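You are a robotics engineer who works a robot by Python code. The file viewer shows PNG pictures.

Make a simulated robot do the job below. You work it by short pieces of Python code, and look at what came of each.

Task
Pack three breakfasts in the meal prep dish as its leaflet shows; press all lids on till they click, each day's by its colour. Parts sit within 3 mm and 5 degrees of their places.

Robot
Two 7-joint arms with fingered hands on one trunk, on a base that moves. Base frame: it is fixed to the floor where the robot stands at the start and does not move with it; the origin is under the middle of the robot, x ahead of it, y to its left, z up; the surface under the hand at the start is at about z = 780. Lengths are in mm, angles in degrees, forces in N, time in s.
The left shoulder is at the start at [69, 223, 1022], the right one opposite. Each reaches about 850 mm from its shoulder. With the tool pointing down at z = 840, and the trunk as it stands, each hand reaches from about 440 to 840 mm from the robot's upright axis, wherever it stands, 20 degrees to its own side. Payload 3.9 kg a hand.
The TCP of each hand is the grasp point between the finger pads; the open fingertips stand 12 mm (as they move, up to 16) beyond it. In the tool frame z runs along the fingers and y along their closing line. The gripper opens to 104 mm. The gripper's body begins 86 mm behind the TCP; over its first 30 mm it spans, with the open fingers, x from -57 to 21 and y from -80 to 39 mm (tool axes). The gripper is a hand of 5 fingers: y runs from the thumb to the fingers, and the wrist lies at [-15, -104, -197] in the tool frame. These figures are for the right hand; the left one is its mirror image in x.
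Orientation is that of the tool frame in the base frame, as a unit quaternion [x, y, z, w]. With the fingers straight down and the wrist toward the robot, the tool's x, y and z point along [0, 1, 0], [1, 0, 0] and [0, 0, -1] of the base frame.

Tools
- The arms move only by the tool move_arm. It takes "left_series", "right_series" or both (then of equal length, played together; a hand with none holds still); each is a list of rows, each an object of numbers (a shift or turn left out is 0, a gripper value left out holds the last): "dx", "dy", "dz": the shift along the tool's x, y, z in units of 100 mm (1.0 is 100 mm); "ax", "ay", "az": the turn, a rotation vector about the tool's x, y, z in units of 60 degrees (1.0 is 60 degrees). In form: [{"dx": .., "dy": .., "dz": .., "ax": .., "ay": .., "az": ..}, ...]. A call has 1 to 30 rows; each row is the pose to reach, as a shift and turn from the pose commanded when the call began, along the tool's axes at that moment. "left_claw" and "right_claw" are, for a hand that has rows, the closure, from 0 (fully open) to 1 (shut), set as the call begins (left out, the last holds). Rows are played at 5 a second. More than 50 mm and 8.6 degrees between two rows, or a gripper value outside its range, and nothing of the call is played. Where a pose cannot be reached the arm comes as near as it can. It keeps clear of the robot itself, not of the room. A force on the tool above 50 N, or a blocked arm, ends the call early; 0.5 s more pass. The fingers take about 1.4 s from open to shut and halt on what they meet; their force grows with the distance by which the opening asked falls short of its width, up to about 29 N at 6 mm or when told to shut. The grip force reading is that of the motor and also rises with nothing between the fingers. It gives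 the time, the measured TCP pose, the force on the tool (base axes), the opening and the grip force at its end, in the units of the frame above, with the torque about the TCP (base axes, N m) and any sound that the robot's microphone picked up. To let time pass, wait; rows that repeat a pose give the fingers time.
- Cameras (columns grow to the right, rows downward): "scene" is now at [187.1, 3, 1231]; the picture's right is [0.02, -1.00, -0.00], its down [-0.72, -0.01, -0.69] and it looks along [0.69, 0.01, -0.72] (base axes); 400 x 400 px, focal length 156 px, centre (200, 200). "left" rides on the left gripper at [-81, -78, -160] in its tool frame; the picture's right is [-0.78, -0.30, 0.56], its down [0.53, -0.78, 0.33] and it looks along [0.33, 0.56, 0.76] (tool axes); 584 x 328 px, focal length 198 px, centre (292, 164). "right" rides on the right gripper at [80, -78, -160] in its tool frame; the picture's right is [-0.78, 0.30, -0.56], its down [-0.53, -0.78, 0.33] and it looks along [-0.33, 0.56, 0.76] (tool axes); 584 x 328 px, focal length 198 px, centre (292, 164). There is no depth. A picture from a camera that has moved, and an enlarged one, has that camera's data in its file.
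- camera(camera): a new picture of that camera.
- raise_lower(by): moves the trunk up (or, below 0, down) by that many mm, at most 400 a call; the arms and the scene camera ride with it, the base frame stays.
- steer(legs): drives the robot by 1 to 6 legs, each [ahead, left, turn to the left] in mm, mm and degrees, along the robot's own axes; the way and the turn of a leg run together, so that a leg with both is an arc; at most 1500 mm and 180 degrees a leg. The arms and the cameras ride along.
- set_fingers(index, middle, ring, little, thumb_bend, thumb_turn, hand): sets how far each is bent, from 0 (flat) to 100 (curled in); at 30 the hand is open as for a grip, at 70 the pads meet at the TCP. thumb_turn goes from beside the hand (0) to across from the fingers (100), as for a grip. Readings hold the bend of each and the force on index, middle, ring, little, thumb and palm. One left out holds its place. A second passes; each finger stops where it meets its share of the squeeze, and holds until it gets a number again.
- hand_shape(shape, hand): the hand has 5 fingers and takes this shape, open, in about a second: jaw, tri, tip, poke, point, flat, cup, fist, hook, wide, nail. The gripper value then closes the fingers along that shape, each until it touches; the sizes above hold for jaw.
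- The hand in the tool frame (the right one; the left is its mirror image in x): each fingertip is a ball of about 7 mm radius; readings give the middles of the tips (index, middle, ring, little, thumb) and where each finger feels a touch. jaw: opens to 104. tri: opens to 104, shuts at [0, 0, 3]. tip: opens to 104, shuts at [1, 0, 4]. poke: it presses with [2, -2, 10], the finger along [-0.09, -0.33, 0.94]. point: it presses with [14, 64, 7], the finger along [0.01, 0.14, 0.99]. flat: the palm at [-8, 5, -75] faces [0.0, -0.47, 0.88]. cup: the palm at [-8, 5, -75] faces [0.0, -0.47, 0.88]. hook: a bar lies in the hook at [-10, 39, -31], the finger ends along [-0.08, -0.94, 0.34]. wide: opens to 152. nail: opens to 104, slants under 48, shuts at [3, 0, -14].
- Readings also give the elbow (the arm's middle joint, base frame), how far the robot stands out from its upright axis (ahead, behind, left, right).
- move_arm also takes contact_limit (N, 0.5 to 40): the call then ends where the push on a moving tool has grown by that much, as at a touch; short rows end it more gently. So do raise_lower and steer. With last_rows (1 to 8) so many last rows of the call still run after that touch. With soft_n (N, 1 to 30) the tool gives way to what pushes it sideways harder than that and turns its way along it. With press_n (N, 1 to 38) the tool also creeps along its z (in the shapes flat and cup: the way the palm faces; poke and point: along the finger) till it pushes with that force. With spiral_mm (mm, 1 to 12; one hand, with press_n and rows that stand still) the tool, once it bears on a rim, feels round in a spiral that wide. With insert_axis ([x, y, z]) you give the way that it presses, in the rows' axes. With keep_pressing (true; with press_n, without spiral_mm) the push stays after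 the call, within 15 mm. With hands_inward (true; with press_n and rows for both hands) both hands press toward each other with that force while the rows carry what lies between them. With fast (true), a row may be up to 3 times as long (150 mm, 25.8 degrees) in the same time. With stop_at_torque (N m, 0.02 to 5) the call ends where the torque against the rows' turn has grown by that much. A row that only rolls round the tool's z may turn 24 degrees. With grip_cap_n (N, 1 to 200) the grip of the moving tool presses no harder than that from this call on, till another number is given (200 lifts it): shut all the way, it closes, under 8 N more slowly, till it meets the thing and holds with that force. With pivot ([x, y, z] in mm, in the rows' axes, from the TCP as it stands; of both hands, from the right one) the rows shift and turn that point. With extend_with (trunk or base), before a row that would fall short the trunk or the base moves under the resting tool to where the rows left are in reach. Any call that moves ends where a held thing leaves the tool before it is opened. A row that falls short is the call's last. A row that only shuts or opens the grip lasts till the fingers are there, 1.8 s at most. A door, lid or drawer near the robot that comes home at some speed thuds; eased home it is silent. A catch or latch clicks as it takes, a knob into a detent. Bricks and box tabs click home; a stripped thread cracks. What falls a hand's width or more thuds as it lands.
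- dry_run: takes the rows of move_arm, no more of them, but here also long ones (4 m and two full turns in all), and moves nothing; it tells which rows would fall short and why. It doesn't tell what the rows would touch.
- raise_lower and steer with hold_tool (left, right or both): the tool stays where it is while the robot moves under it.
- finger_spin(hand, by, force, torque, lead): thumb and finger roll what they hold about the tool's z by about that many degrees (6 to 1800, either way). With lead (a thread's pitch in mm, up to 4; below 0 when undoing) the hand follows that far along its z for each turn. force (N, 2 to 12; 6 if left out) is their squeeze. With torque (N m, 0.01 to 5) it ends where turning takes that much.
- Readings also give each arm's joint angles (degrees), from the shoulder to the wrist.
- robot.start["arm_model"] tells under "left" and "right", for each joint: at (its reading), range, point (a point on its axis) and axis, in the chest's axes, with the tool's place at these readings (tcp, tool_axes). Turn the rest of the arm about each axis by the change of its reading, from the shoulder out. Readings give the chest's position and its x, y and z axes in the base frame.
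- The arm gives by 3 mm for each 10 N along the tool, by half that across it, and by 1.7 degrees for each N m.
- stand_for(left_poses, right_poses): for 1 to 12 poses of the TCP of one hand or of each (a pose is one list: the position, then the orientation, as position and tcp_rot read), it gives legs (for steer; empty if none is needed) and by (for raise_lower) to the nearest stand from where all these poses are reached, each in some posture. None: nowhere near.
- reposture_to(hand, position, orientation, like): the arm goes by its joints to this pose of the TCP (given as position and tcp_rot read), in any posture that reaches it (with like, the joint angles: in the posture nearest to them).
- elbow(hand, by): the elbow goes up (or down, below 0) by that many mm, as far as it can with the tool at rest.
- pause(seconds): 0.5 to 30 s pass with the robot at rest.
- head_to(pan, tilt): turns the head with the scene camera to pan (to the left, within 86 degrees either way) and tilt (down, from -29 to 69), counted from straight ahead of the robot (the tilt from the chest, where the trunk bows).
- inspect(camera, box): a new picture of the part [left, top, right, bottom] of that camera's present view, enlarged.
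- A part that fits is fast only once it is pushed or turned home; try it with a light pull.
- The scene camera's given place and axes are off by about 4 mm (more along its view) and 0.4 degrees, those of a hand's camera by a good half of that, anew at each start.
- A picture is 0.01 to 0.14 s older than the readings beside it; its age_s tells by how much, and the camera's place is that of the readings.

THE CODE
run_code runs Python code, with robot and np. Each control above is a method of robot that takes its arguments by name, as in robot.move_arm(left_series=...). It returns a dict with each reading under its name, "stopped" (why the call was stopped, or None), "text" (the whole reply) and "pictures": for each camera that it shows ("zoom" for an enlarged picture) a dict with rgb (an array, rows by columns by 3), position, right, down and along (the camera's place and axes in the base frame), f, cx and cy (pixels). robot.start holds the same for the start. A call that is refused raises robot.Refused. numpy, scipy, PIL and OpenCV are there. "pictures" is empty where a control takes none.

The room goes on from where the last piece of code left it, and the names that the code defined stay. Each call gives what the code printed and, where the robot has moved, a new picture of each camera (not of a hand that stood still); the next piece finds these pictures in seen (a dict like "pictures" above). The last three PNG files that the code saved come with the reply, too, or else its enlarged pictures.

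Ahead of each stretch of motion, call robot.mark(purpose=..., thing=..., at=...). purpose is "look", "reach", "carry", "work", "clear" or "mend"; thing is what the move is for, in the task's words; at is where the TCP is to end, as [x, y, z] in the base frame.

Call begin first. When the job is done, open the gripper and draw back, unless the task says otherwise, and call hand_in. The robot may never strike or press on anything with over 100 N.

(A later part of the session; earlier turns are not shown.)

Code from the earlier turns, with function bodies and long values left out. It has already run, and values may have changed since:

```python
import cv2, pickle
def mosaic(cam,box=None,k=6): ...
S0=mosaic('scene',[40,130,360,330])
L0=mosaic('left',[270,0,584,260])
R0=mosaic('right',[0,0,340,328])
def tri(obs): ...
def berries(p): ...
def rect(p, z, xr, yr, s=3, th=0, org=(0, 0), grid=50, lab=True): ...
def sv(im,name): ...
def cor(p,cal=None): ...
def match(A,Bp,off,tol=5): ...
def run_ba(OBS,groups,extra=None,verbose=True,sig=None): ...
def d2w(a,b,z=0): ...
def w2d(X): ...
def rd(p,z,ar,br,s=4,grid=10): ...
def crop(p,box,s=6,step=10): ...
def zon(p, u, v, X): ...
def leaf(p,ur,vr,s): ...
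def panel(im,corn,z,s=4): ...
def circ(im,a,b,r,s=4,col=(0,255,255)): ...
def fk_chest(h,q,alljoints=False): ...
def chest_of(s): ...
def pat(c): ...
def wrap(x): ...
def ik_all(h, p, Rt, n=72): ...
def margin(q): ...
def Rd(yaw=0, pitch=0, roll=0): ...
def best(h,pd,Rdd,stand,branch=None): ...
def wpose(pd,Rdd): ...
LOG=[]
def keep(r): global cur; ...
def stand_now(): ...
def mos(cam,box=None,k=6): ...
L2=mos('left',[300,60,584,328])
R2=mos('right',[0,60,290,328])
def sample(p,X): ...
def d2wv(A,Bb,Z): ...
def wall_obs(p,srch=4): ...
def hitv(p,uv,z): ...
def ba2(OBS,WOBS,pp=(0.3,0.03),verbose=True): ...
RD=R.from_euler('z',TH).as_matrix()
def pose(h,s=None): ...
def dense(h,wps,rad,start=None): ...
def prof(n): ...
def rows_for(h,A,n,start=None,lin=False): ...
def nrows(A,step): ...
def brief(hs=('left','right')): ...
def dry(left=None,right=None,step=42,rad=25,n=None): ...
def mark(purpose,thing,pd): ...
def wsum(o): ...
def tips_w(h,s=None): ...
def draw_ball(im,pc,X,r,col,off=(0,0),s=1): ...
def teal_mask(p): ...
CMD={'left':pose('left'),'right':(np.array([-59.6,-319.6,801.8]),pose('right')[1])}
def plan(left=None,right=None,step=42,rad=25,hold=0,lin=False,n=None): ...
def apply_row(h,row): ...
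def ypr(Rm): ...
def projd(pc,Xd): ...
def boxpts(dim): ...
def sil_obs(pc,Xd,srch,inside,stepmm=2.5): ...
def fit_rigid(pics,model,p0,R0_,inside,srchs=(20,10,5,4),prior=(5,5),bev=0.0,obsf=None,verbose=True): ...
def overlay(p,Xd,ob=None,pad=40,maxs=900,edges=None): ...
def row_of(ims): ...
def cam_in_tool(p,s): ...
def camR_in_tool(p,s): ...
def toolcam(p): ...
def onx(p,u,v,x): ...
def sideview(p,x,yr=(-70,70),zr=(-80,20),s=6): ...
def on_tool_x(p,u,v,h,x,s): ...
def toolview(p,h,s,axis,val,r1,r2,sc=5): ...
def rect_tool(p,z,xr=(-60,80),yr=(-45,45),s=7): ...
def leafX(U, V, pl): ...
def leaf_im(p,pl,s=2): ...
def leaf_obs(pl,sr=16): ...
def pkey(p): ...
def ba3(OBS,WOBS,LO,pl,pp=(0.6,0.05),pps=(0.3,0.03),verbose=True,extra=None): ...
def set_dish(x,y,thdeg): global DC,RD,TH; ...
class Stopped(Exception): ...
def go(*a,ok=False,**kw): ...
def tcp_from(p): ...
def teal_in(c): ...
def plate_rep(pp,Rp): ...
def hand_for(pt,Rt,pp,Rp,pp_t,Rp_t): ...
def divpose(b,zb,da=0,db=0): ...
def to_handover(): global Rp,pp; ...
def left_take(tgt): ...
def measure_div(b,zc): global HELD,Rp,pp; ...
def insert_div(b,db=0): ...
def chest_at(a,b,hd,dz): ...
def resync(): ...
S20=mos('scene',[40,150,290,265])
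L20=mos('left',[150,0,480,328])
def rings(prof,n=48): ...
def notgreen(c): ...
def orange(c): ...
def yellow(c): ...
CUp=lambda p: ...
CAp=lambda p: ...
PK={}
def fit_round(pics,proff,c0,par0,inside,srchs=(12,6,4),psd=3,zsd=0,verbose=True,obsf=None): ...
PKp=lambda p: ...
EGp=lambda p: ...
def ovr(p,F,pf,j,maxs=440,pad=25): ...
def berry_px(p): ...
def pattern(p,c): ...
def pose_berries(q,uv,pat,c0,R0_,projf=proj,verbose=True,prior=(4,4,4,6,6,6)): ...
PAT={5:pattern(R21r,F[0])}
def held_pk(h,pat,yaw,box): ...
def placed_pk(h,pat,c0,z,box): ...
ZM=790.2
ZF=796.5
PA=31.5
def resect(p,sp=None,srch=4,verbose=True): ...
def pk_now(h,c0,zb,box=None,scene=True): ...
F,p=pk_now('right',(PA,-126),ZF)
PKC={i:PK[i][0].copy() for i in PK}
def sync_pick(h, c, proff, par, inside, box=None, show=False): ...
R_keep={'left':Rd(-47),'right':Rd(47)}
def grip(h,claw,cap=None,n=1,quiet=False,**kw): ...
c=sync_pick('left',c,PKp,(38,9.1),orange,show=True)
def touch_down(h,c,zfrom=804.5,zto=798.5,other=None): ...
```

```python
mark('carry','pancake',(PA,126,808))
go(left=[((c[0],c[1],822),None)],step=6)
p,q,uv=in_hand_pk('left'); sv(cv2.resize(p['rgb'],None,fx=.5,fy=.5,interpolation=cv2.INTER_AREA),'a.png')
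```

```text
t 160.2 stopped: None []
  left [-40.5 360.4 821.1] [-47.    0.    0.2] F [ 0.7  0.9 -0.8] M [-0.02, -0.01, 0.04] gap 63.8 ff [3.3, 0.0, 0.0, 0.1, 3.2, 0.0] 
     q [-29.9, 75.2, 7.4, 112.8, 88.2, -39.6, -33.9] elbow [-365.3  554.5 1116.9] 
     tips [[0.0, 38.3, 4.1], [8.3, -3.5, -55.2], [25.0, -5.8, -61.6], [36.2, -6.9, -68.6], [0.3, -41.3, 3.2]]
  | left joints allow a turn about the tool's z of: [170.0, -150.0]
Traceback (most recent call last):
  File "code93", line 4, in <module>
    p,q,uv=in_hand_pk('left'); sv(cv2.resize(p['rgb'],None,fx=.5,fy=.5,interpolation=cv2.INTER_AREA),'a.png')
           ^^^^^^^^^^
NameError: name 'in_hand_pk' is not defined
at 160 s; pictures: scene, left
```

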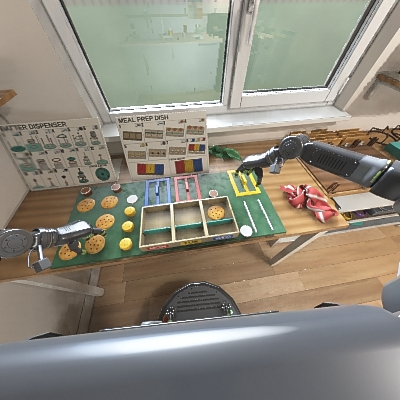

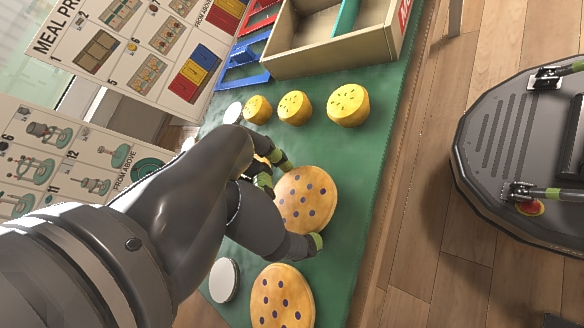

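```python
V0=[resect(p_,verbose=False) for p_ in (L0,S0,R0,L2,R2,L20,S20)]
for i in range(5):
    F=fit_round([V0[0]],PKp,(*PK[i][0][:2],ZM),(38.1,9.2),orange,psd=0.3,verbose=False); PAT[i]=pattern(V0[0],F[0]); PKC[i]=F[0]; print(i,F[0],len(PAT[i]))
def berry_centre(pic,pat,c0,z,sq=None):
    X=w2d(hitv(cor(pic),berry_px(pic),z))[:,:2]-c0; X=X[np.linalg.norm(X,axis=1)<38]; Y=pat@sq if sq is not None else pat; sh=np.zeros(2)
    for it in range(3):
        D=np.linalg.norm(X[:,None]-(Y+sh)[None],axis=2); k_=D.min(1)<(7 if it==0 else 3); j=D.argmin(1); sh=np.median(X[k_]-Y[j[k_]],0)
    A=np.linalg.lstsq(np.c_[pat[j[k_]],np.ones(k_.sum())],X[k_],rcond=None)[0]
    print(' berries',k_.sum(),'stretch',np.linalg.svd(A[:2])[1].round(3).tolist(),'turn',round(np.degrees(A[0,1]-A[1,0])/2,1),'off',A[2].round(1)); return A[2]
def carry_pk(i,b,ztcp):
    p_=CMD['left'][0]; mark('carry','pancake',(PA,b,ztcp))
    go(left=[((p_[0],p_[1],866),None),((PA+0.5,b+0.5,866),None),((PA+0.5,b+0.5,ztcp+11),None)],rad=18,step=32,hold=1,quiet=True)
    print('gap',cur['left_finger_gap'],cur['left_finger forces'],cur['left_ft_force'])
    p=mos('left',[220,20,560,328]); pr=resect(p); pt,Rt=tcp_from(pr); print('tcp',pt,'cmd',CMD['left'][0],'read',pose('left')[0])
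    y=Rt[:2,1]; off=berry_centre(pr,PAT[i],(PA,b),pt[2]-2.5,np.eye(2)-0.08*np.outer(y,y))
    CMD['left']=(pt,CMD['left'][1]); sv(cv2.resize(p['rgb'],None,fx=.35,fy=.35,interpolation=cv2.INTER_AREA),'a.png'); return off
off=carry_pk(0,126,807.5)
```

```text
0 [-38.2 361.4 790.2] 9
1 [-40.3 464.1 790.2] 9
2 [ 64.9 354.8 790.2] 9
3 [169.8 354.7 790.2] 9
4 [169.8 459.6 790.2] 9
gap 61.4 [3.5, 0.0, 0.0, 0.0, 3.0, 0.0] [0.6, 0.9, 0.2]
resect left 25 corr [0.  0.3 0.7]
tcp [ 31.2 125.9 818.1] cmd [ 32.  126.5 818.5] read [ 32.3 125.3 817. ]
 berries 8 stretch [0.999, 0.909] turn 0.9 off [-0.2  0.3]
at 164 s; pictures: scene, left, a.png
```

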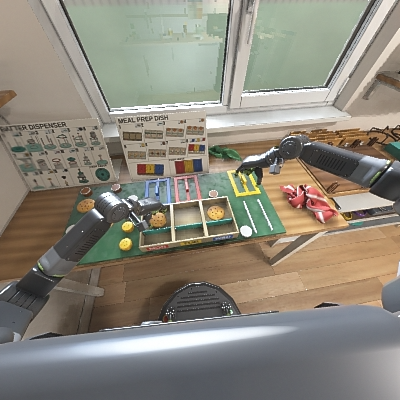

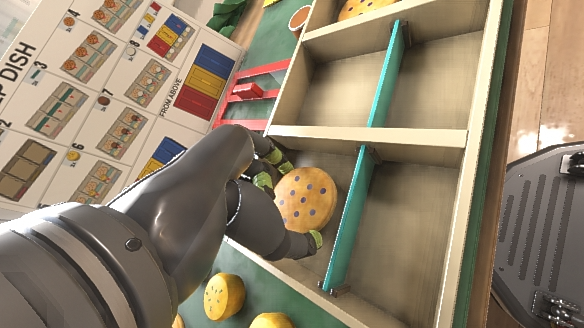

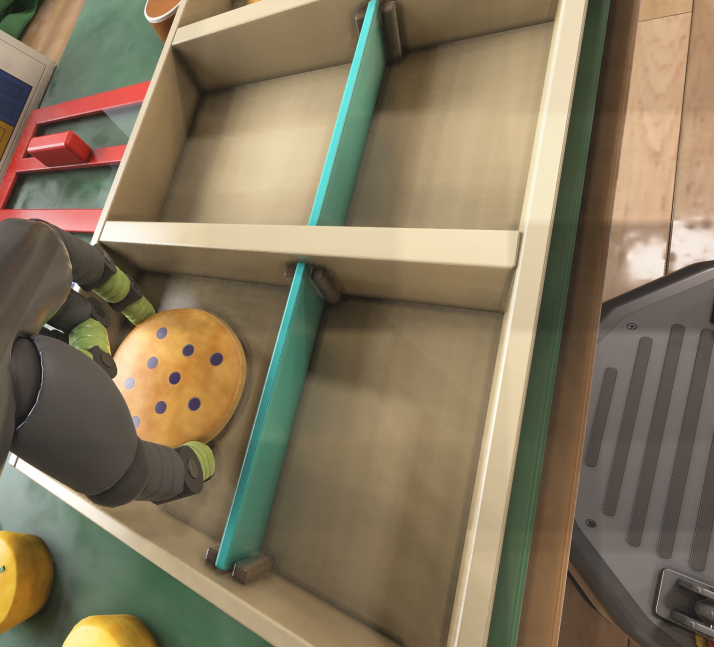

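```python
def set_pk(i,b,ztcp,off,ztop):
    p_=CMD['left'][0]
    go(left=[((p_[0]-off[0],p_[1]-off[1],ztcp),None)],step=5,quiet=True); print('F',cur['left_ft_force'],cur['left_finger forces'],pose('left')[0])
    mark('clear','pancake',(p_[0],p_[1],866))
    grip('left',0.23,quiet=True)
    p=mos('left',[220,20,560,328]); pr=resect(p); o=berry_centre(pr,PAT[i],(PA,b),ztop)
    sv(cv2.resize(p['rgb'][400:1500,0:1100],None,fx=.4,fy=.4,interpolation=cv2.INTER_AREA),'a.png'); return o
o=set_pk(0,126,807.5,off,805.6)
```

```text
F [0.2, 1.7, 4.6] [2.4, 0.0, 0.1, 0.0, 5.1, 0.0] [ 32.  126.1 810.1]
resect left 22 corr [-0.5  1.5 -0.3]
 berries 8 stretch [1.0, 0.992] turn -0.9 off [-2.   0.8]
at 168 s; pictures: scene, left, a.png
```

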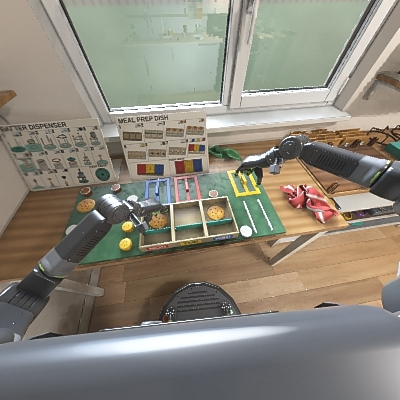

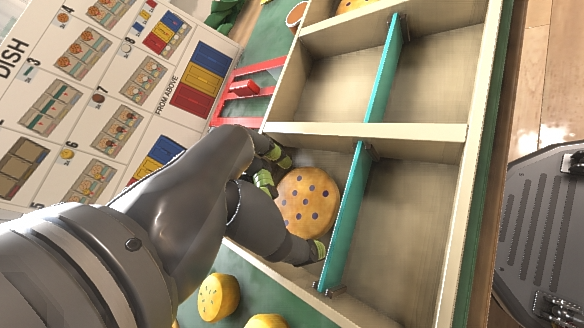

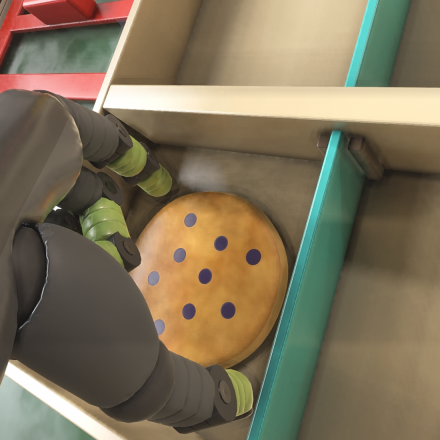

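```python
def nudge(h,d,closed,opened,cap=2.5,dz=0.0):
    grip(h,closed,cap,quiet=True)
    go(**{h:[(CMD[h][0]+[d[0],d[1],dz],None)]},n=2,hold=1,quiet=True)
    grip(h,opened,quiet=True)
mark('mend','pancake',(PA,126,809))
nudge('left',-o,0.34,0.23,dz=1.0)
p=mos('left',[220,20,560,328]); pr=resect(p); o=berry_centre(pr,PAT[0],(PA,126),805.6); print(tcp_from(pr)[0],CMD['left'][0]); sv(p['rgb'][:60,:60],'a.png')
```

```text
resect left 20 corr [-0.5  0.5  1.2]
 berries 8 stretch [1.0, 0.998] turn -0.6 off [ 0.1 -0.4]
[ 33.4 124.9 808.5] [ 33.4 124.9 808.5]
at 171 s; pictures: scene, a.png
```

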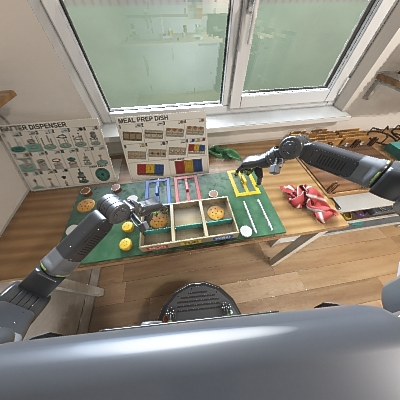

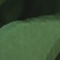

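```python
def fetch_pk(i):
    c=PKC[i]; p_=CMD['left'][0]; mark('reach','pancake',(c[0],c[1],801))
    go(left=[((p_[0],p_[1],868),None),((c[0],c[1],868),Rd(-47)),((c[0],c[1],820),None)],rad=22,step=40,hold=1,quiet=True)
    c=sync_pick('left',c,PKp,(38,9.1),orange)
    go(left=[((c[0],c[1],804.5),Rd(-47))],step=8,left_claw=0.19,quiet=True)
    go(left=[((c[0],c[1],798.5),None)],step=1,lin=True,contact_limit=1.5,ok=True,quiet=True)
    z=pose('left')[0][2]; print('touch',z,cur['left_finger forces'],bool(cur['stopped'])); CMD['left']=(np.array([c[0],c[1],z if cur['stopped'] else 798.5]),Rd(-47))
    grip('left',0.42,4,n=3)
    mark('carry','pancake',(c[0],c[1],815))
    go(left=[((c[0],c[1],812),None)],step=6,quiet=True); print('gap',cur['left_finger_gap'],cur['left_finger forces'])
def carry_pk(i,b,ztcp):
    p_=CMD['left'][0]; mark('carry','pancake',(PA,b,ztcp)); t_=(PA+1.8,b-0.7)
    go(left=[((p_[0],p_[1],866),None),((*t_,866),None),((*t_,ztcp+10),None)],rad=18,step=32,hold=1,quiet=True)
    print('gap',cur['left_finger_gap'],cur['left_finger forces'],cur['left_ft_force'])
    p=mos('left',[220,20,560,328]); pr=resect(p); pt,Rt=tcp_from(pr); print('tcp',pt,'cmd',CMD['left'][0],'read',pose('left')[0])
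    y=Rt[:2,1]; off=berry_centre(pr,PAT[i],(PA,b),pt[2]-2.5,np.eye(2)-0.08*np.outer(y,y))
    ft=np.array(cur['left_fingertips']); ym=(ft[0,1]+ft[4,1])/2; o2=(pt+Rt@[-0.5,ym,0])[:2]-(PA,b); print(' by fingers',o2,'by berries',off+[-1.8,0.5])
    CMD['left']=(pt,CMD['left'][1]); sv(cv2.resize(p['rgb'][400:1500,0:1100],None,fx=.35,fy=.35,interpolation=cv2.INTER_AREA),'a.png'); return (o2+off+[-1.8,0.5])/2
fetch_pk(2); off=carry_pk(2,0,809)
```

```text
n [65] med 0.22 c [ 64.3 354.7 790.2] par [37.6  9. ]
tcp [ 64.2 355.9 819.7] cmd [ 64.9 354.8 820. ]
touch 799.6 [0.3, 0.0, 0.0, 0.0, 0.2, 0.0] True
grip left [ 65.8 354.  801.4] gap 70.5 ff [4.2, 0.0, 0.0, 0.1, 4.3, 0.0] F [-0.1  0.7  2.7] tips [[0.0, 42.8, 4.0], [0.1, -44.1, 2.6]] 
gap 66.0 [2.8, 0.0, 0.0, 0.0, 2.7, 0.0]
t 184.7 stopped: stopped in row 18 (left hand): the held thing left the tool; the commanded pose is now the measured one []
  left [ 33.9  -2.2 819.9] [-47.2   0.1  -0. ] F [-0.4 -0.3  0. ] M [-0.01, 0.01, -0.02] gap 59.6 ff [0.0, 0.0, 0.1, 0.1, 0.0, 0.0] 
     q [31.9, 21.5, -48.5, 106.3, 31.3, -72.3, 11.5] elbow [-190.6  332.4  932.5] 
     tips [[0.4, 36.1, 4.2], [8.9, -4.1, -48.3], [24.7, -5.9, -56.4], [37.0, -8.3, -63.2], [0.6, -38.2, 3.4]]
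  right [ 111.6 -269.9  901.2] [46.8 -0.1  0.1] F [-0.3  0.3 -0.4] M [0.01, 0.02, -0.01] gap 78.9 ff [0.0, 0.1, 0.0, 0.1, 0.1, 0.0] 
     q [78.5, 55.8, -88.6, 88.5, 97.7, -46.0, -24.8] elbow [-217.7 -484.4 1150.6] 
     tips [[0.3, 48.1, 4.1], [-9.4, -3.1, -46.4], [-24.5, -7.1, -55.8], [-36.2, -8.1, -62.6], [0.3, -48.0, 2.6]]
  | left joints allow a turn about the tool's z of: [190.0, -90.0]
  | stopped in row 18 (left hand): the held thing left the tool; the commanded pose is now the measured one
Traceback (most recent call last):
  File "code97", line 20, in <module>
    fetch_pk(2); off=carry_pk(2,0,809)
                     ~~~~~~~~^^^^^^^^^
  File "code97", line 14, in carry_pk
    go(left=[((p_[0],p_[1],866),None),((*t_,866),None),((*t_,ztcp+10),None)],rad=18,step=32,hold=1,quiet=True)
    ~~^^^^^^^^^^^^^^^^^^^^^^^^^^^^^^^^^^^^^^^^^^^^^^^^^^^^^^^^^^^^^^^^^^^^^^^^^^^^^^^^^^^^^^^^^^^^^^^^^^^^^^^^
  File "code48", line 9, in go
    raise Stopped(r['stopped'])
Stopped: stopped in row 18 (left hand): the held thing left the tool; the commanded pose is now the measured one
at 185 s; pictures: scene, left, 1267_zoom.png, 1268_zoom.png, 1269_zoom.png
```

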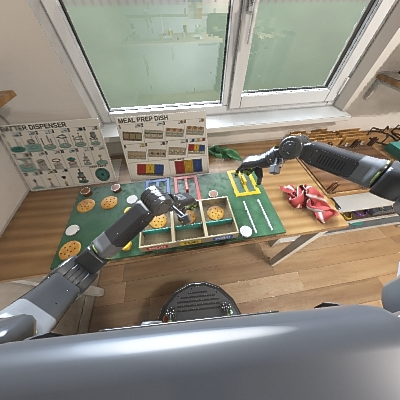

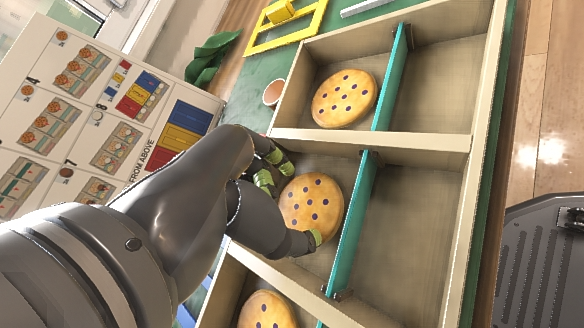

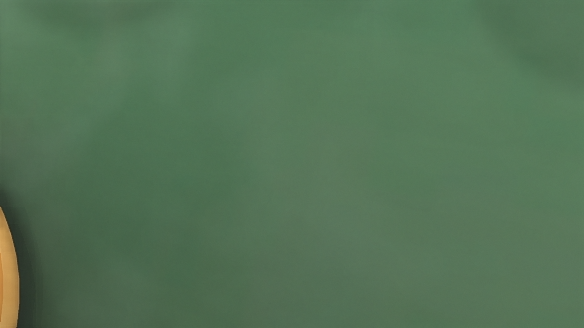

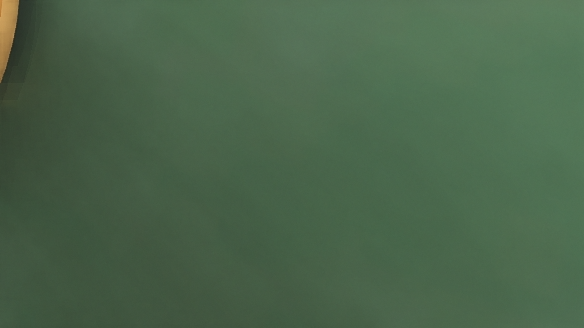

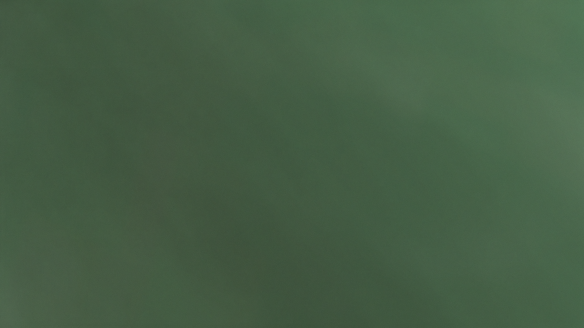

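```python
p=mos('left',[220,20,560,328]); pr=resect(p); pt,Rt=tcp_from(pr); print(pt,ypr(Rt) if 'ypr' in globals() else '')
o=berry_centre(pr,PAT[2],(PA,0),805.6)
sv(cv2.resize(p['rgb'],None,fx=.5,fy=.5,interpolation=cv2.INTER_AREA),'a.png')
ps=mos('scene',[125,160,255,255]); sv(ps['rgb'],'b.png')
print(cur['left_finger_gap'],cur['left_finger forces'],cur['left_fingertips'])
```

```text
resect left 24 corr [-0.1  1.   0.4]
[ 33.7  -2.3 819.8] [-47.3   0.1  -0.1]
 berries 8 stretch [1.0, 0.989] turn -1.2 off [-0.9  1.7]
59.6 [0.0, 0.0, 0.1, 0.1, 0.0, 0.0] [[0.4, 36.1, 4.2], [8.9, -4.1, -48.3], [24.7, -5.9, -56.4], [37.0, -8.3, -63.2], [0.6, -38.2, 3.4]]
at 185 s; pictures: a.png, b.png
```

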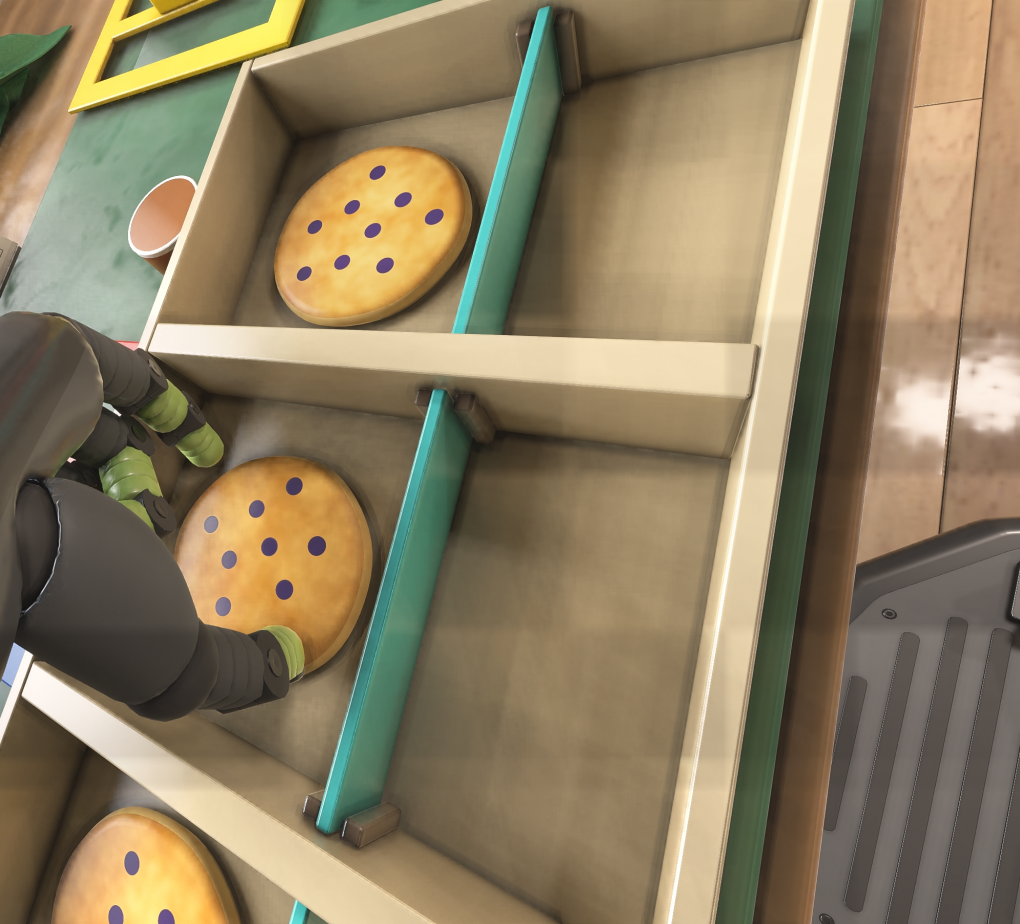

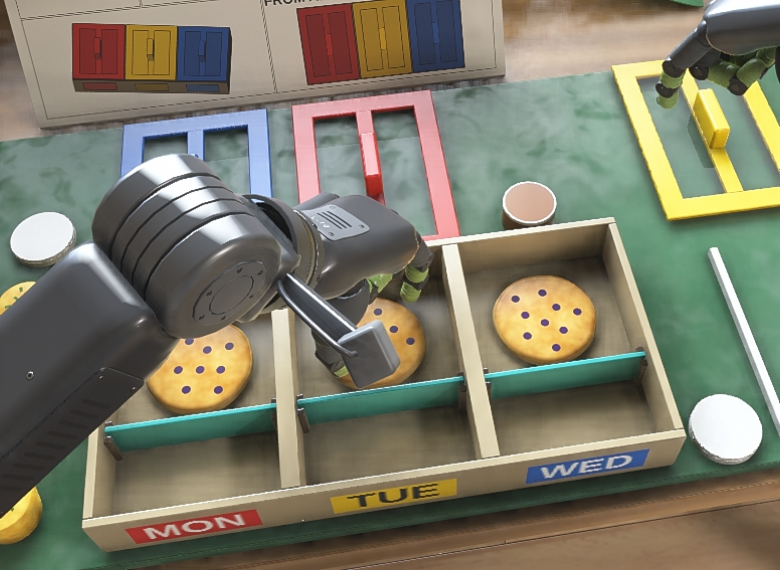

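```python
F=fit_round([pr],PKp,(PA,0,ZF),(38,9.1),orange,psd=0.3); print(F[0],F[1])
F=fit_round([pr],PKp,(PA,-126,ZF),(38,9.1),orange,psd=0.3); print(F[0],F[1])
psr=resect(ps)
for b in (126,0,-126):
    F=fit_round([psr],PKp,(PA,b,ZF),(38,9.1),orange,psd=0.3); print(F[0],F[1])
sv(ovr(pr,fit_round([pr],PKp,(PA,0,ZF),(38,9.1),orange,psd=0.3),PKp,0,500,50),'a.png')
```

```text
n [59] med 0.27 c [ 30.6   2.1 796.5] par [37.9  9. ]
[ 30.6   2.1 796.5] [37.9  9. ]
n [99] med 0.17 c [  30.4 -125.8  796.5] par [38.2  9. ]
[  30.4 -125.8  796.5] [38.2  9. ]
resect scene 41 corr [ 0.  -0.1  0.1]
n [61] med 0.42 c [ 32.3 126.4 796.5] par [37.9  9.2]
[ 32.3 126.4 796.5] [37.9  9.2]
n [54] med 0.18 c [ 30.1   2.  796.5] par [37.5  9. ]
[ 30.1   2.  796.5] [37.5  9. ]
n [92] med 0.31 c [  30.6 -125.6  796.5] par [37.8  9. ]
[  30.6 -125.6  796.5] [37.8  9. ]
n [59] med 0.27 c [ 30.6   2.1 796.5] par [37.9  9. ]
at 185 s; pictures: a.png
```

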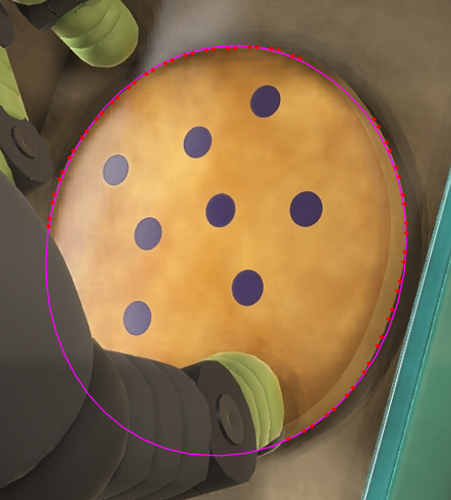

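```python
CMD['left']=(np.array([33.8,-2.25,819.85]),Rd(-47))
mark('mend','pancake',(32.4,1.3,808.5))
try:
    grip('left',0.22,quiet=False)
except Stopped as e:
    print('stopped',e); CMD['left']=(np.array([33.8,-2.25,819.85]),Rd(-47)); grip('left',0.22)
go(left=[((32.3,1.3,808.5),None)],step=6,hold=0)
nudge('left',(1.1,-2.0),0.34,0.22)
p=mos('left',[220,20,560,328]); pr=resect(p); pt,Rt=tcp_from(pr); print(pt,CMD['left'][0])
o=berry_centre(pr,PAT[2],(PA,0),805.6)
F=fit_round([pr],PKp,(PA,0,ZF),(38,9.1),orange,psd=0.3)
sv(ovr(pr,F,PKp,0,400,50),'a.png')
```

```text
grip left [ 33.8  -2.3 820. ] gap 79.5 ff [0.1, 0.0, 0.0, 0.1, 0.1, 0.0] F [ 0.  -0.6  0.3] tips [[0.1, 47.1, 3.5], [-0.6, -47.7, 3.0]] 
t 186.4 stopped: None []
  left [ 31.7   0.3 809.1] [-47.2  -0.   -0.1] F [-0.6  0.2 -1.2] M [0.03, -0.01, 0.01] gap 79.5 ff [0.1, 0.0, 0.1, 0.0, 0.0, 0.1] 
     q [30.7, 22.1, -48.7, 105.8, 30.8, -70.6, 10.9] elbow [-194.3  331.9  930.9] 
     tips [[0.1, 47.1, 3.5], [8.9, -3.9, -48.1], [24.5, -7.1, -55.2], [36.9, -7.3, -62.2], [-0.6, -47.7, 3.0]]
  | left joints allow a turn about the tool's z of: [190.0, -90.0]
resect left 20 corr [-0.3  0.6  1.5]
[ 33.   -0.4 808.8] [ 33.4  -0.7 808.5]
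 berries 9 stretch [1.0, 0.997] turn -1.5 off [0.1 0.4]
n [57] med 0.2 c [ 31.6   0.6 796.5] par [38.  9.]
at 190 s; pictures: scene, left, a.png
```

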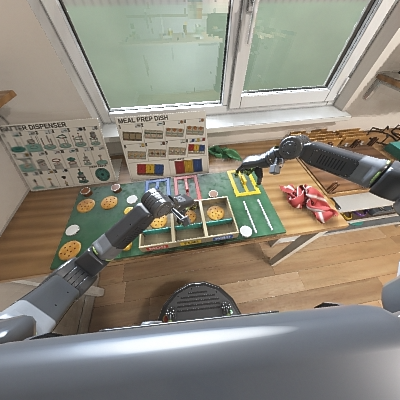

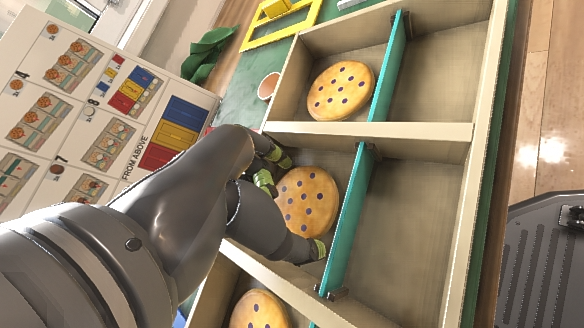

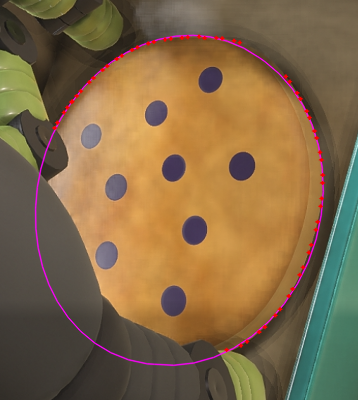

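```python
for L in LOG[-48:]:
    h='left'
    tk=[k for k in L if 'time' in k][0]
    ft=np.array(L[h+'_fingertips']); fr=np.array(L['right_fingertips'])
    print(round(L[tk],1),'L',w2d(np.array(L['left_position'])).round(0) if 'left_position' in L else '', L['left_finger_gap'],L['left_finger forces'][0],L['left_finger forces'][4],ft[0,1],ft[4,1],'| R',L['right_finger_gap'],L['right_finger forces'][0],L['right_finger forces'][4],(L['stopped'] or '')[:30])
print(cur.keys())
```

```text
109.3 L [-21. -96. 869.] 0.0 5.2 11.4 6.8 -8.3 | R 46.2 0.1 0.1 
110.6 L [-20. -94. 861.] 0.0 5.1 11.4 6.8 -8.3 | R 46.2 0.0 0.0 
113.7 L [-22. -94. 819.] 0.0 6.3 11.5 5.9 -8.3 | R 46.2 0.0 0.1 
115.4 L [-24. -93. 819.] 29.8 0.1 0.0 22.0 -21.7 | R 46.2 0.0 0.1 
119.0 L [-11. 299. 900.] 29.9 0.0 0.1 22.0 -21.7 | R 46.2 0.1 0.0 
120.5 L [ 50. 297. 900.] 29.9 0.1 0.1 22.0 -21.7 | R 46.2 0.0 0.0 
121.4 L [ 48. 298. 901.] 103.7 0.1 0.0 58.1 -57.8 | R 46.2 0.1 0.0 
127.3 L [ 49. 298. 900.] 94.0 0.0 0.0 57.7 -58.6 | R 46.2 0.1 0.0 
130.3 L [-40. 363. 826.] 89.0 0.0 0.0 50.0 -50.8 | R 87.2 0.0 0.0 
131.3 L [-40. 363. 826.] 89.0 0.0 0.1 50.0 -50.8 | R 87.2 0.1 0.0 
132.8 L [-40. 363. 826.] 89.0 0.1 0.1 50.0 -50.8 | R 87.2 0.5 0.4 stopped in row 4 (right hand):
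133.6 L [-40. 363. 826.] 89.0 0.1 0.0 50.0 -50.8 | R 77.4 3.7 3.0 
134.8 L [-40. 363. 826.] 89.0 0.0 0.0 50.0 -50.8 | R 66.3 3.6 3.5 
138.3 L [-40. 363. 826.] 89.0 0.0 0.1 50.0 -50.8 | R 62.7 2.2 2.2 
139.8 L [-40. 363. 826.] 89.0 0.0 0.0 50.0 -50.8 | R 63.1 3.3 2.2 
141.4 L [-41. 363. 826.] 89.0 0.0 0.0 50.0 -50.8 | R 80.6 0.0 0.0 
142.5 L [-41. 363. 826.] 89.0 0.1 0.0 50.0 -50.8 | R 80.6 0.0 0.1 
144.0 L [-41. 363. 826.] 89.0 0.0 0.0 50.0 -50.8 | R 80.6 0.0 0.1 
144.9 L [-41. 363. 826.] 89.0 0.0 0.1 50.0 -50.8 | R 70.7 1.5 1.8 
146.0 L [-41. 363. 826.] 89.0 0.0 0.1 50.0 -50.8 | R 68.8 0.7 1.0 
147.2 L [-41. 363. 826.] 89.0 0.0 0.0 50.0 -50.8 | R 78.9 0.1 0.1 
149.6 L [-41. 363. 827.] 89.0 0.0 0.0 50.0 -50.8 | R 78.9 0.0 0.1 
151.2 L [-38. 361. 805.] 89.0 0.0 0.0 50.0 -50.8 | R 78.9 0.1 0.1 
152.7 L [-37. 363. 803.] 81.5 7.8 7.6 41.6 -43.3 | R 78.9 0.0 0.0 stopped in row 4 (left hand): 
153.4 L [-38. 363. 803.] 81.6 1.9 2.9 41.6 -43.3 | R 78.9 0.0 0.0 
154.7 L [-36. 362. 814.] 72.7 0.1 0.0 41.8 -43.4 | R 78.9 0.0 0.0 stopped in row 4 (left hand): 
155.4 L [-37. 362. 814.] 85.2 0.0 0.0 48.7 -50.0 | R 78.9 0.1 0.0 
156.1 L [-39. 362. 805.] 85.4 0.0 0.0 48.7 -50.0 | R 78.9 0.0 0.1 
157.8 L [-38. 363. 801.] 85.5 0.3 0.2 48.7 -50.0 | R 78.9 0.1 0.1 stopped in row 5 (left hand): 
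158.5 L [-38. 363. 801.] 71.8 2.7 2.4 42.1 -44.1 | R 78.9 0.0 0.0 
160.2 L [-40. 360. 821.] 63.8 3.3 3.2 38.3 -41.3 | R 78.9 0.0 0.1 
164.1 L [ 32. 125. 817.] 61.4 3.5 3.0 37.7 -39.9 | R 78.9 0.0 0.1 
165.4 L [ 32. 126. 810.] 60.0 2.4 5.1 37.2 -39.1 | R 78.9 0.1 0.1 
167.6 L [ 31. 126. 811.] 78.7 0.0 0.1 47.3 -48.8 | R 78.9 0.0 0.1 
168.8 L [ 31. 126. 812.] 67.8 1.4 1.5 41.4 -41.9 | R 78.9 0.0 0.1 
169.6 L [ 33. 125. 810.] 66.7 0.8 2.9 40.0 -42.5 | R 78.9 0.1 0.0 
170.9 L [ 33. 125. 808.] 78.4 0.0 0.0 47.2 -49.6 | R 78.9 0.0 0.0 
173.6 L [ 65. 355. 819.] 78.4 0.0 0.1 47.2 -49.6 | R 78.9 0.0 0.0 
175.4 L [ 67. 353. 804.] 82.3 0.0 0.0 48.6 -51.1 | R 78.9 0.0 0.0 
177.4 L [ 66. 353. 800.] 82.1 0.3 0.2 48.6 -51.1 | R 78.9 0.0 0.1 stopped in row 6 (left hand): 
178.6 L [ 66. 354. 801.] 70.5 4.2 4.3 42.8 -44.1 | R 78.9 0.1 0.0 
179.7 L [ 65. 355. 813.] 66.0 2.8 2.7 40.3 -40.7 | R 78.9 0.0 0.1 
184.7 L [ 34.  -2. 820.] 59.6 0.0 0.0 36.1 -38.2 | R 78.9 0.0 0.1 stopped in row 18 (left hand):
185.4 L [ 34.  -2. 820.] 79.5 0.1 0.1 47.1 -47.7 | R 78.9 0.0 0.1 
186.4 L [ 32.   0. 809.] 79.5 0.1 0.0 47.1 -47.7 | R 78.9 0.0 0.1 
187.5 L [ 32.   0. 810.] 73.0 2.5 2.2 40.8 -44.5 | R 78.9 0.0 0.1 
188.3 L [ 34.   0. 808.] 70.9 2.0 1.9 40.1 -43.9 | R 78.9 0.0 0.0 
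189.7 L [ 34.   0. 808.] 82.6 0.1 0.0 48.0 -47.3 | R 78.9 0.0 0.0 
dict_keys(['stopped', 'text', 'time_s', 'left_position', 'left_tcp_rot', 'left_ft_force', 'left_mean force', 'left_moment', 'left_finger_gap', 'left_gripper_force', 'left_shape', 'left_bend', 'left_finger forces', 'left_fingertips', 'left_joint angles', 'left_elbow', 'right_position', 'right_tcp_rot', 'right_ft_force', 'right_mean force', 'right_moment', 'right_finger_gap', 'right_gripper_force', 'right_shape', 'right_bend', 'right_finger forces', 'right_fingertips', 'right_joint angles', 'right_elbow', "left joints allow a turn about the tool's z of", 'trunk travel left (down, up)', 'robot x, y, heading', 'stands out', 'chest position', 'chest axes', 'head pan, tilt', 'pictures'])
at 190 s; pictures: none, as the robot has not moved
```

```python
import time as _t
def run_plan(pl,ok=False,**kw):
    keep(robot.move_arm(**pl,**kw))
    for h in ('left','right'):
        if h+'_series' in pl: CMD[h]=pose(h) if cur['stopped'] else apply_row(h,pl[h+'_series'][-1])
    if cur['stopped'] and not ok: brief(); raise Stopped(cur['stopped'])
def pk2(i,b,ztcp=818.3,corr=(1.8,-0.7)):
    c=PKC[i]; p_=CMD['left'][0]; mark('reach','pancake',(c[0],c[1],801))
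    go(left=[((p_[0],p_[1],868),None),((c[0],c[1],868),Rd(-47)),((c[0],c[1],820),None)],rad=22,step=42,hold=1,quiet=True)
    c=sync_pick('left',c,PKp,(38,9.1),orange)
    go(left=[((c[0],c[1],804.5),Rd(-47))],step=8,left_claw=0.19,quiet=True)
    go(left=[((c[0],c[1],798.5),None)],step=1,lin=True,contact_limit=1.5,ok=True,quiet=True)
    z=pose('left')[0][2]; print('touch',z,cur['left_finger forces'],bool(cur['stopped'])); CMD['left']=(np.array([c[0],c[1],z if cur['stopped'] else 798.5]),Rd(-47))
    t_=(PA+corr[0],b+corr[1])
    pl=plan([((c[0],c[1],866),None),((*t_,866),None),((*t_,ztcp),None)],None,42,18); print(len(pl['left_series']),'rows')
    grip('left',0.45,4.3,n=3,quiet=True); g0=(cur['time_s'],cur['left_finger_gap'],cur['left_finger forces'])
    mark('carry','pancake',(PA,b,ztcp)); run_plan(pl)
    print(g0,cur['time_s'],cur['left_finger_gap'],cur['left_finger forces'],cur['left_ft_force'])
    p=mos('left',[220,20,560,328]); pr=resect(p); pt,Rt=tcp_from(pr); print('tcp',pt,'cmd',CMD['left'][0],'read',pose('left')[0])
    y=Rt[:2,1]; off=berry_centre(pr,PAT[i],(PA,b),max(814.6,pt[2]-3),np.eye(2)-0.08*np.outer(y,y))
    ft=np.array(cur['left_fingertips']); ym=(ft[0,1]+ft[4,1])/2; o2=(pt+Rt@[-0.5,ym,0])[:2]-(PA,b); print(' by fingers',o2,'by berries',off+[-1.8,0.5])
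    CMD['left']=(pt,CMD['left'][1]); sv(cv2.resize(p['rgb'][400:1500,0:1100],None,fx=.5,fy=.5,interpolation=cv2.INTER_AREA),'a.png'); return off,o2
off,o2=pk2(1,126)
```

```text
n [71] med 0.2 c [-38.9 463.2 790.2] par [38.2  9.1]
tcp [-38.4 464.7 819.4] cmd [-40.3 464.1 820. ]
touch 801.4 [0.1, 0.1, 0.0, 0.0, 0.4, 0.0] True
14 rows
(198.3, 67.8, [4.9, 0.1, 0.0, 0.0, 3.7, 0.1]) 202.1 62.1 [3.3, 0.0, 0.1, 0.1, 3.1, 0.0] [-0.4, 0.6, -0.7]
resect left 24 corr [-0.2  0.7 -0.4]
tcp [ 31.6 123.7 817.4] cmd [ 33.3 125.3 818.3] read [ 32.6 125.  817.9]
 berries 8 stretch [0.998, 0.895] turn 1.4 off [ 0.7 -1.5]
 by fingers [-1.4 -1.4] by berries [-1.1 -1. ]
at 202 s; pictures: scene, left, a.png
```

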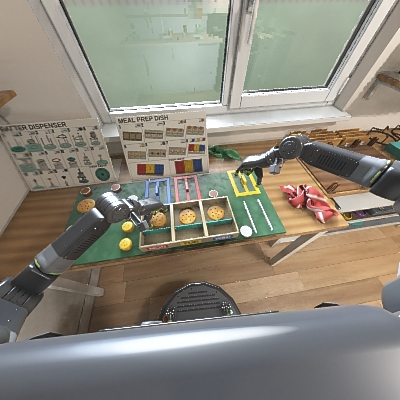

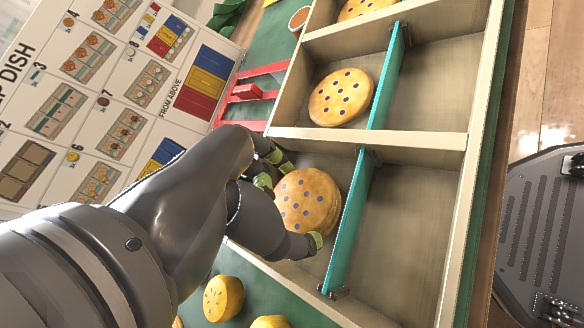

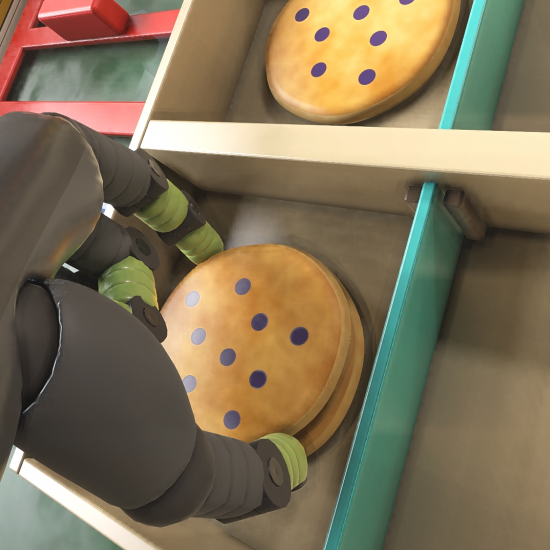

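```python
def pk2_set(i,b,d,dz=0.0):
    p_=CMD['left'][0]
    if np.linalg.norm(d)>0.7: go(left=[(p_+[d[0],d[1],dz],None)],n=1,hold=1,quiet=True)
    print('F',cur['left_ft_force'],cur['left_finger forces'],pose('left')[0])
    mark('clear','pancake',(p_[0],p_[1],866))
    grip('left',0.23,quiet=True)
    p=mos('left',[220,20,560,328]); pr=resect(p); o=berry_centre(pr,PAT[i],(PA,b),814.6); print(tcp_from(pr)[0])
    sv(cv2.resize(p['rgb'][400:1500,0:1100],None,fx=.5,fy=.5,interpolation=cv2.INTER_AREA),'a.png'); return o,pr
o,pr=pk2_set(1,126,(0.7,1.3),-0.3)
```

```text
F [-1.1, 0.6, -0.8] [3.4, 0.0, 0.0, 0.0, 2.9, 0.1] [ 32.7 125.9 817. ]
resect left 25 corr [ 0.1  1.  -0.7]
 berries 8 stretch [1.001, 0.995] turn 1.2 off [0.1 0.3]
[ 32.  125.  817.5]
at 204 s; pictures: scene, left, a.png
```

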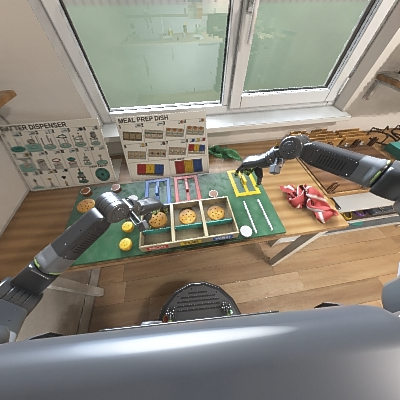

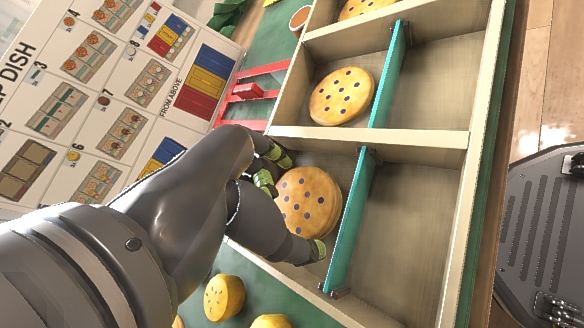

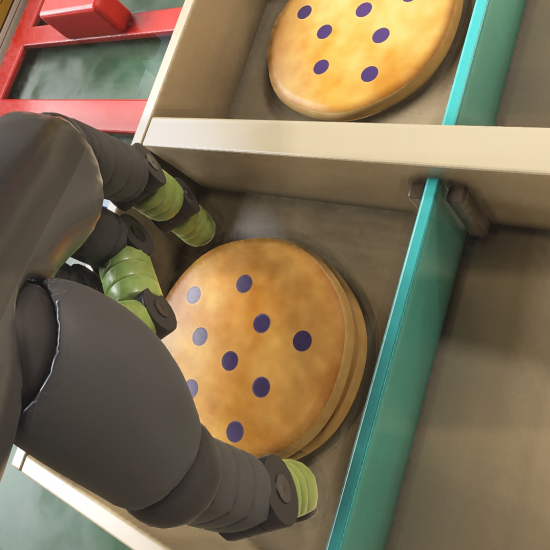

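```python
c=PKC[4]; p_=CMD['left'][0]
dry(left=[((p_[0],p_[1],868),None),((c[0],c[1],868),Rd(-47)),((c[0],c[1],800),None)])
off,o2=pk2(4,0,corr=(1.6,-0.5))
```

```text
14 rows: every row is in reach
left fingertips at the last pose, as now bent (base frame): [[810.0, 360.0, 796.0], [798.0, 410.0, 847.0], [811.0, 420.0, 857.0], [820.0, 425.0, 863.0], [772.0, 447.0, 797.0]]
n [86] med 0.16 c [170.9 459.5 790.2] par [38.   9.1]
tcp [172.1 461.7 819.2] cmd [169.8 459.6 820. ]
touch 800.5 [0.5, 0.0, 0.0, 0.0, 0.6, 0.0] True
17 rows
(212.5, 73.5, [4.4, 0.0, 0.0, 0.1, 3.9, 0.0]) 216.9 63.2 [3.1, 0.0, 0.0, 0.0, 2.8, 0.1] [-0.2, 0.6, -1.0]
resect left 27 corr [ 0.5  0.8 -0.1]
tcp [ 30.3  -2.5 819.8] cmd [ 33.1  -0.5 818.3] read [ 30.3  -1.8 819.8]
 berries 8 stretch [0.993, 0.91] turn 0.5 off [ 1.2 -1.6]
 by fingers [-1.5 -3. ] by berries [-0.6 -1.1]
at 217 s; pictures: scene, left, a.png
```

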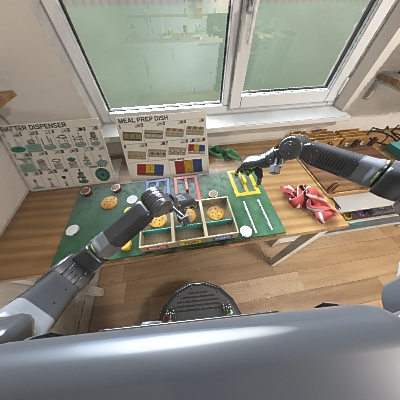

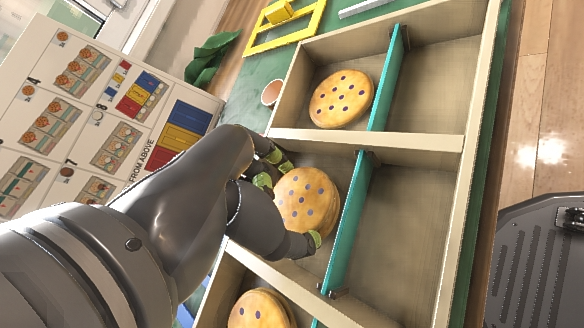

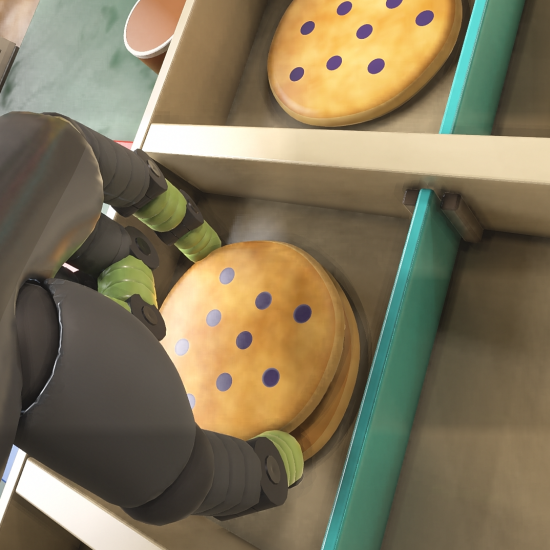

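```python
o,pr=pk2_set(4,0,(0.5,1.8),-2.6)
```

```text
F [0.5, -0.5, -0.1] [3.7, 0.0, 0.1, 0.1, 3.5, 0.0] [ 30.5   0.9 817.5]
resect left 26 corr [-0.6  1.  -0.7]
 berries 8 stretch [1.001, 0.994] turn -0.6 off [0.3 1. ]
[ 30.6   0.  817.4]
at 219 s; pictures: scene, left, a.png
```

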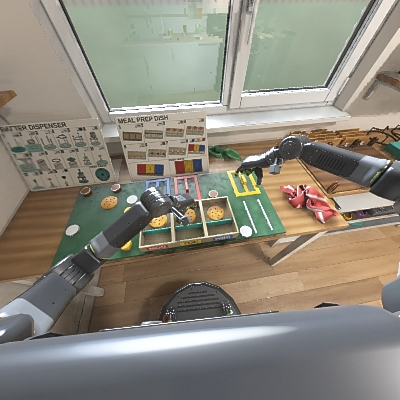

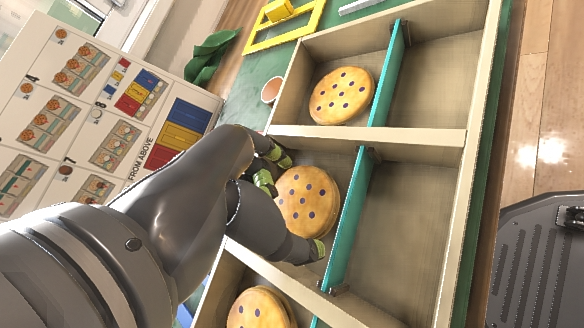

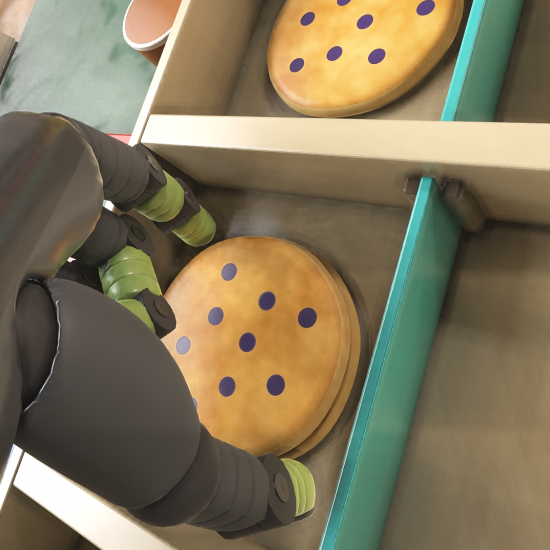

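```python
c=PKC[3]; p_=CMD['left'][0]
dry(left=[((p_[0],p_[1],868),None),((c[0],c[1],868),Rd(-47)),((c[0],c[1],800),None),((c[0],c[1],868),None),((33,-126,866),None),((33,-126,816),None)],step=50,n=30)
```

```text
30 rows: every row is in reach
left fingertips at the last pose, as now bent (base frame): [[488.0, -148.0, 812.0], [476.0, -99.0, 864.0], [489.0, -88.0, 872.0], [499.0, -83.0, 878.0], [449.0, -61.0, 813.0]]
at 219 s; pictures: scene
```

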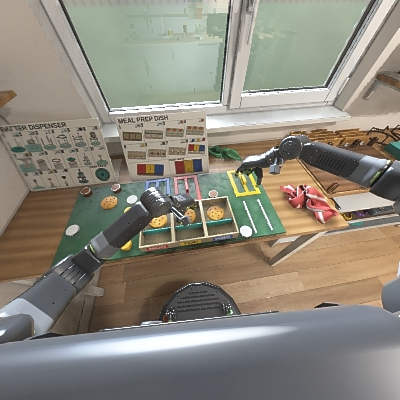

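```python
off,o2=pk2(3,-126,ztcp=818.0,corr=(1.8,0.3))
print('est',(off+[-1.2,0.7]+o2+[1.0,1.4])/2)
```

```text
n [72] med 0.12 c [169.9 353.2 790.2] par [38.   9.1]
tcp [170.3 353.7 819.6] cmd [169.8 354.7 820. ]
touch 801.3 [0.3, 0.0, 0.1, 0.0, 0.4, 0.0] True
17 rows
(227.0, 71.3, [4.2, 0.0, 0.0, 0.1, 4.1, 0.0]) 231.5 63.4 [3.2, 0.0, 0.0, 0.0, 2.7, 0.0] [0.1, -0.2, -1.1]
resect left 11 corr [-0.2  1.3 -0.4]
tcp [  35.3 -123.7  819.1] cmd [  33.3 -125.7  818. ] read [  35.  -121.7  818. ]
 berries 8 stretch [1.007, 0.913] turn -0.1 off [4.6 2.2]
 by fingers [3.1 2.3] by berries [2.8 2.7]
est [3.8 3.3]
at 232 s; pictures: scene, left, a.png
```

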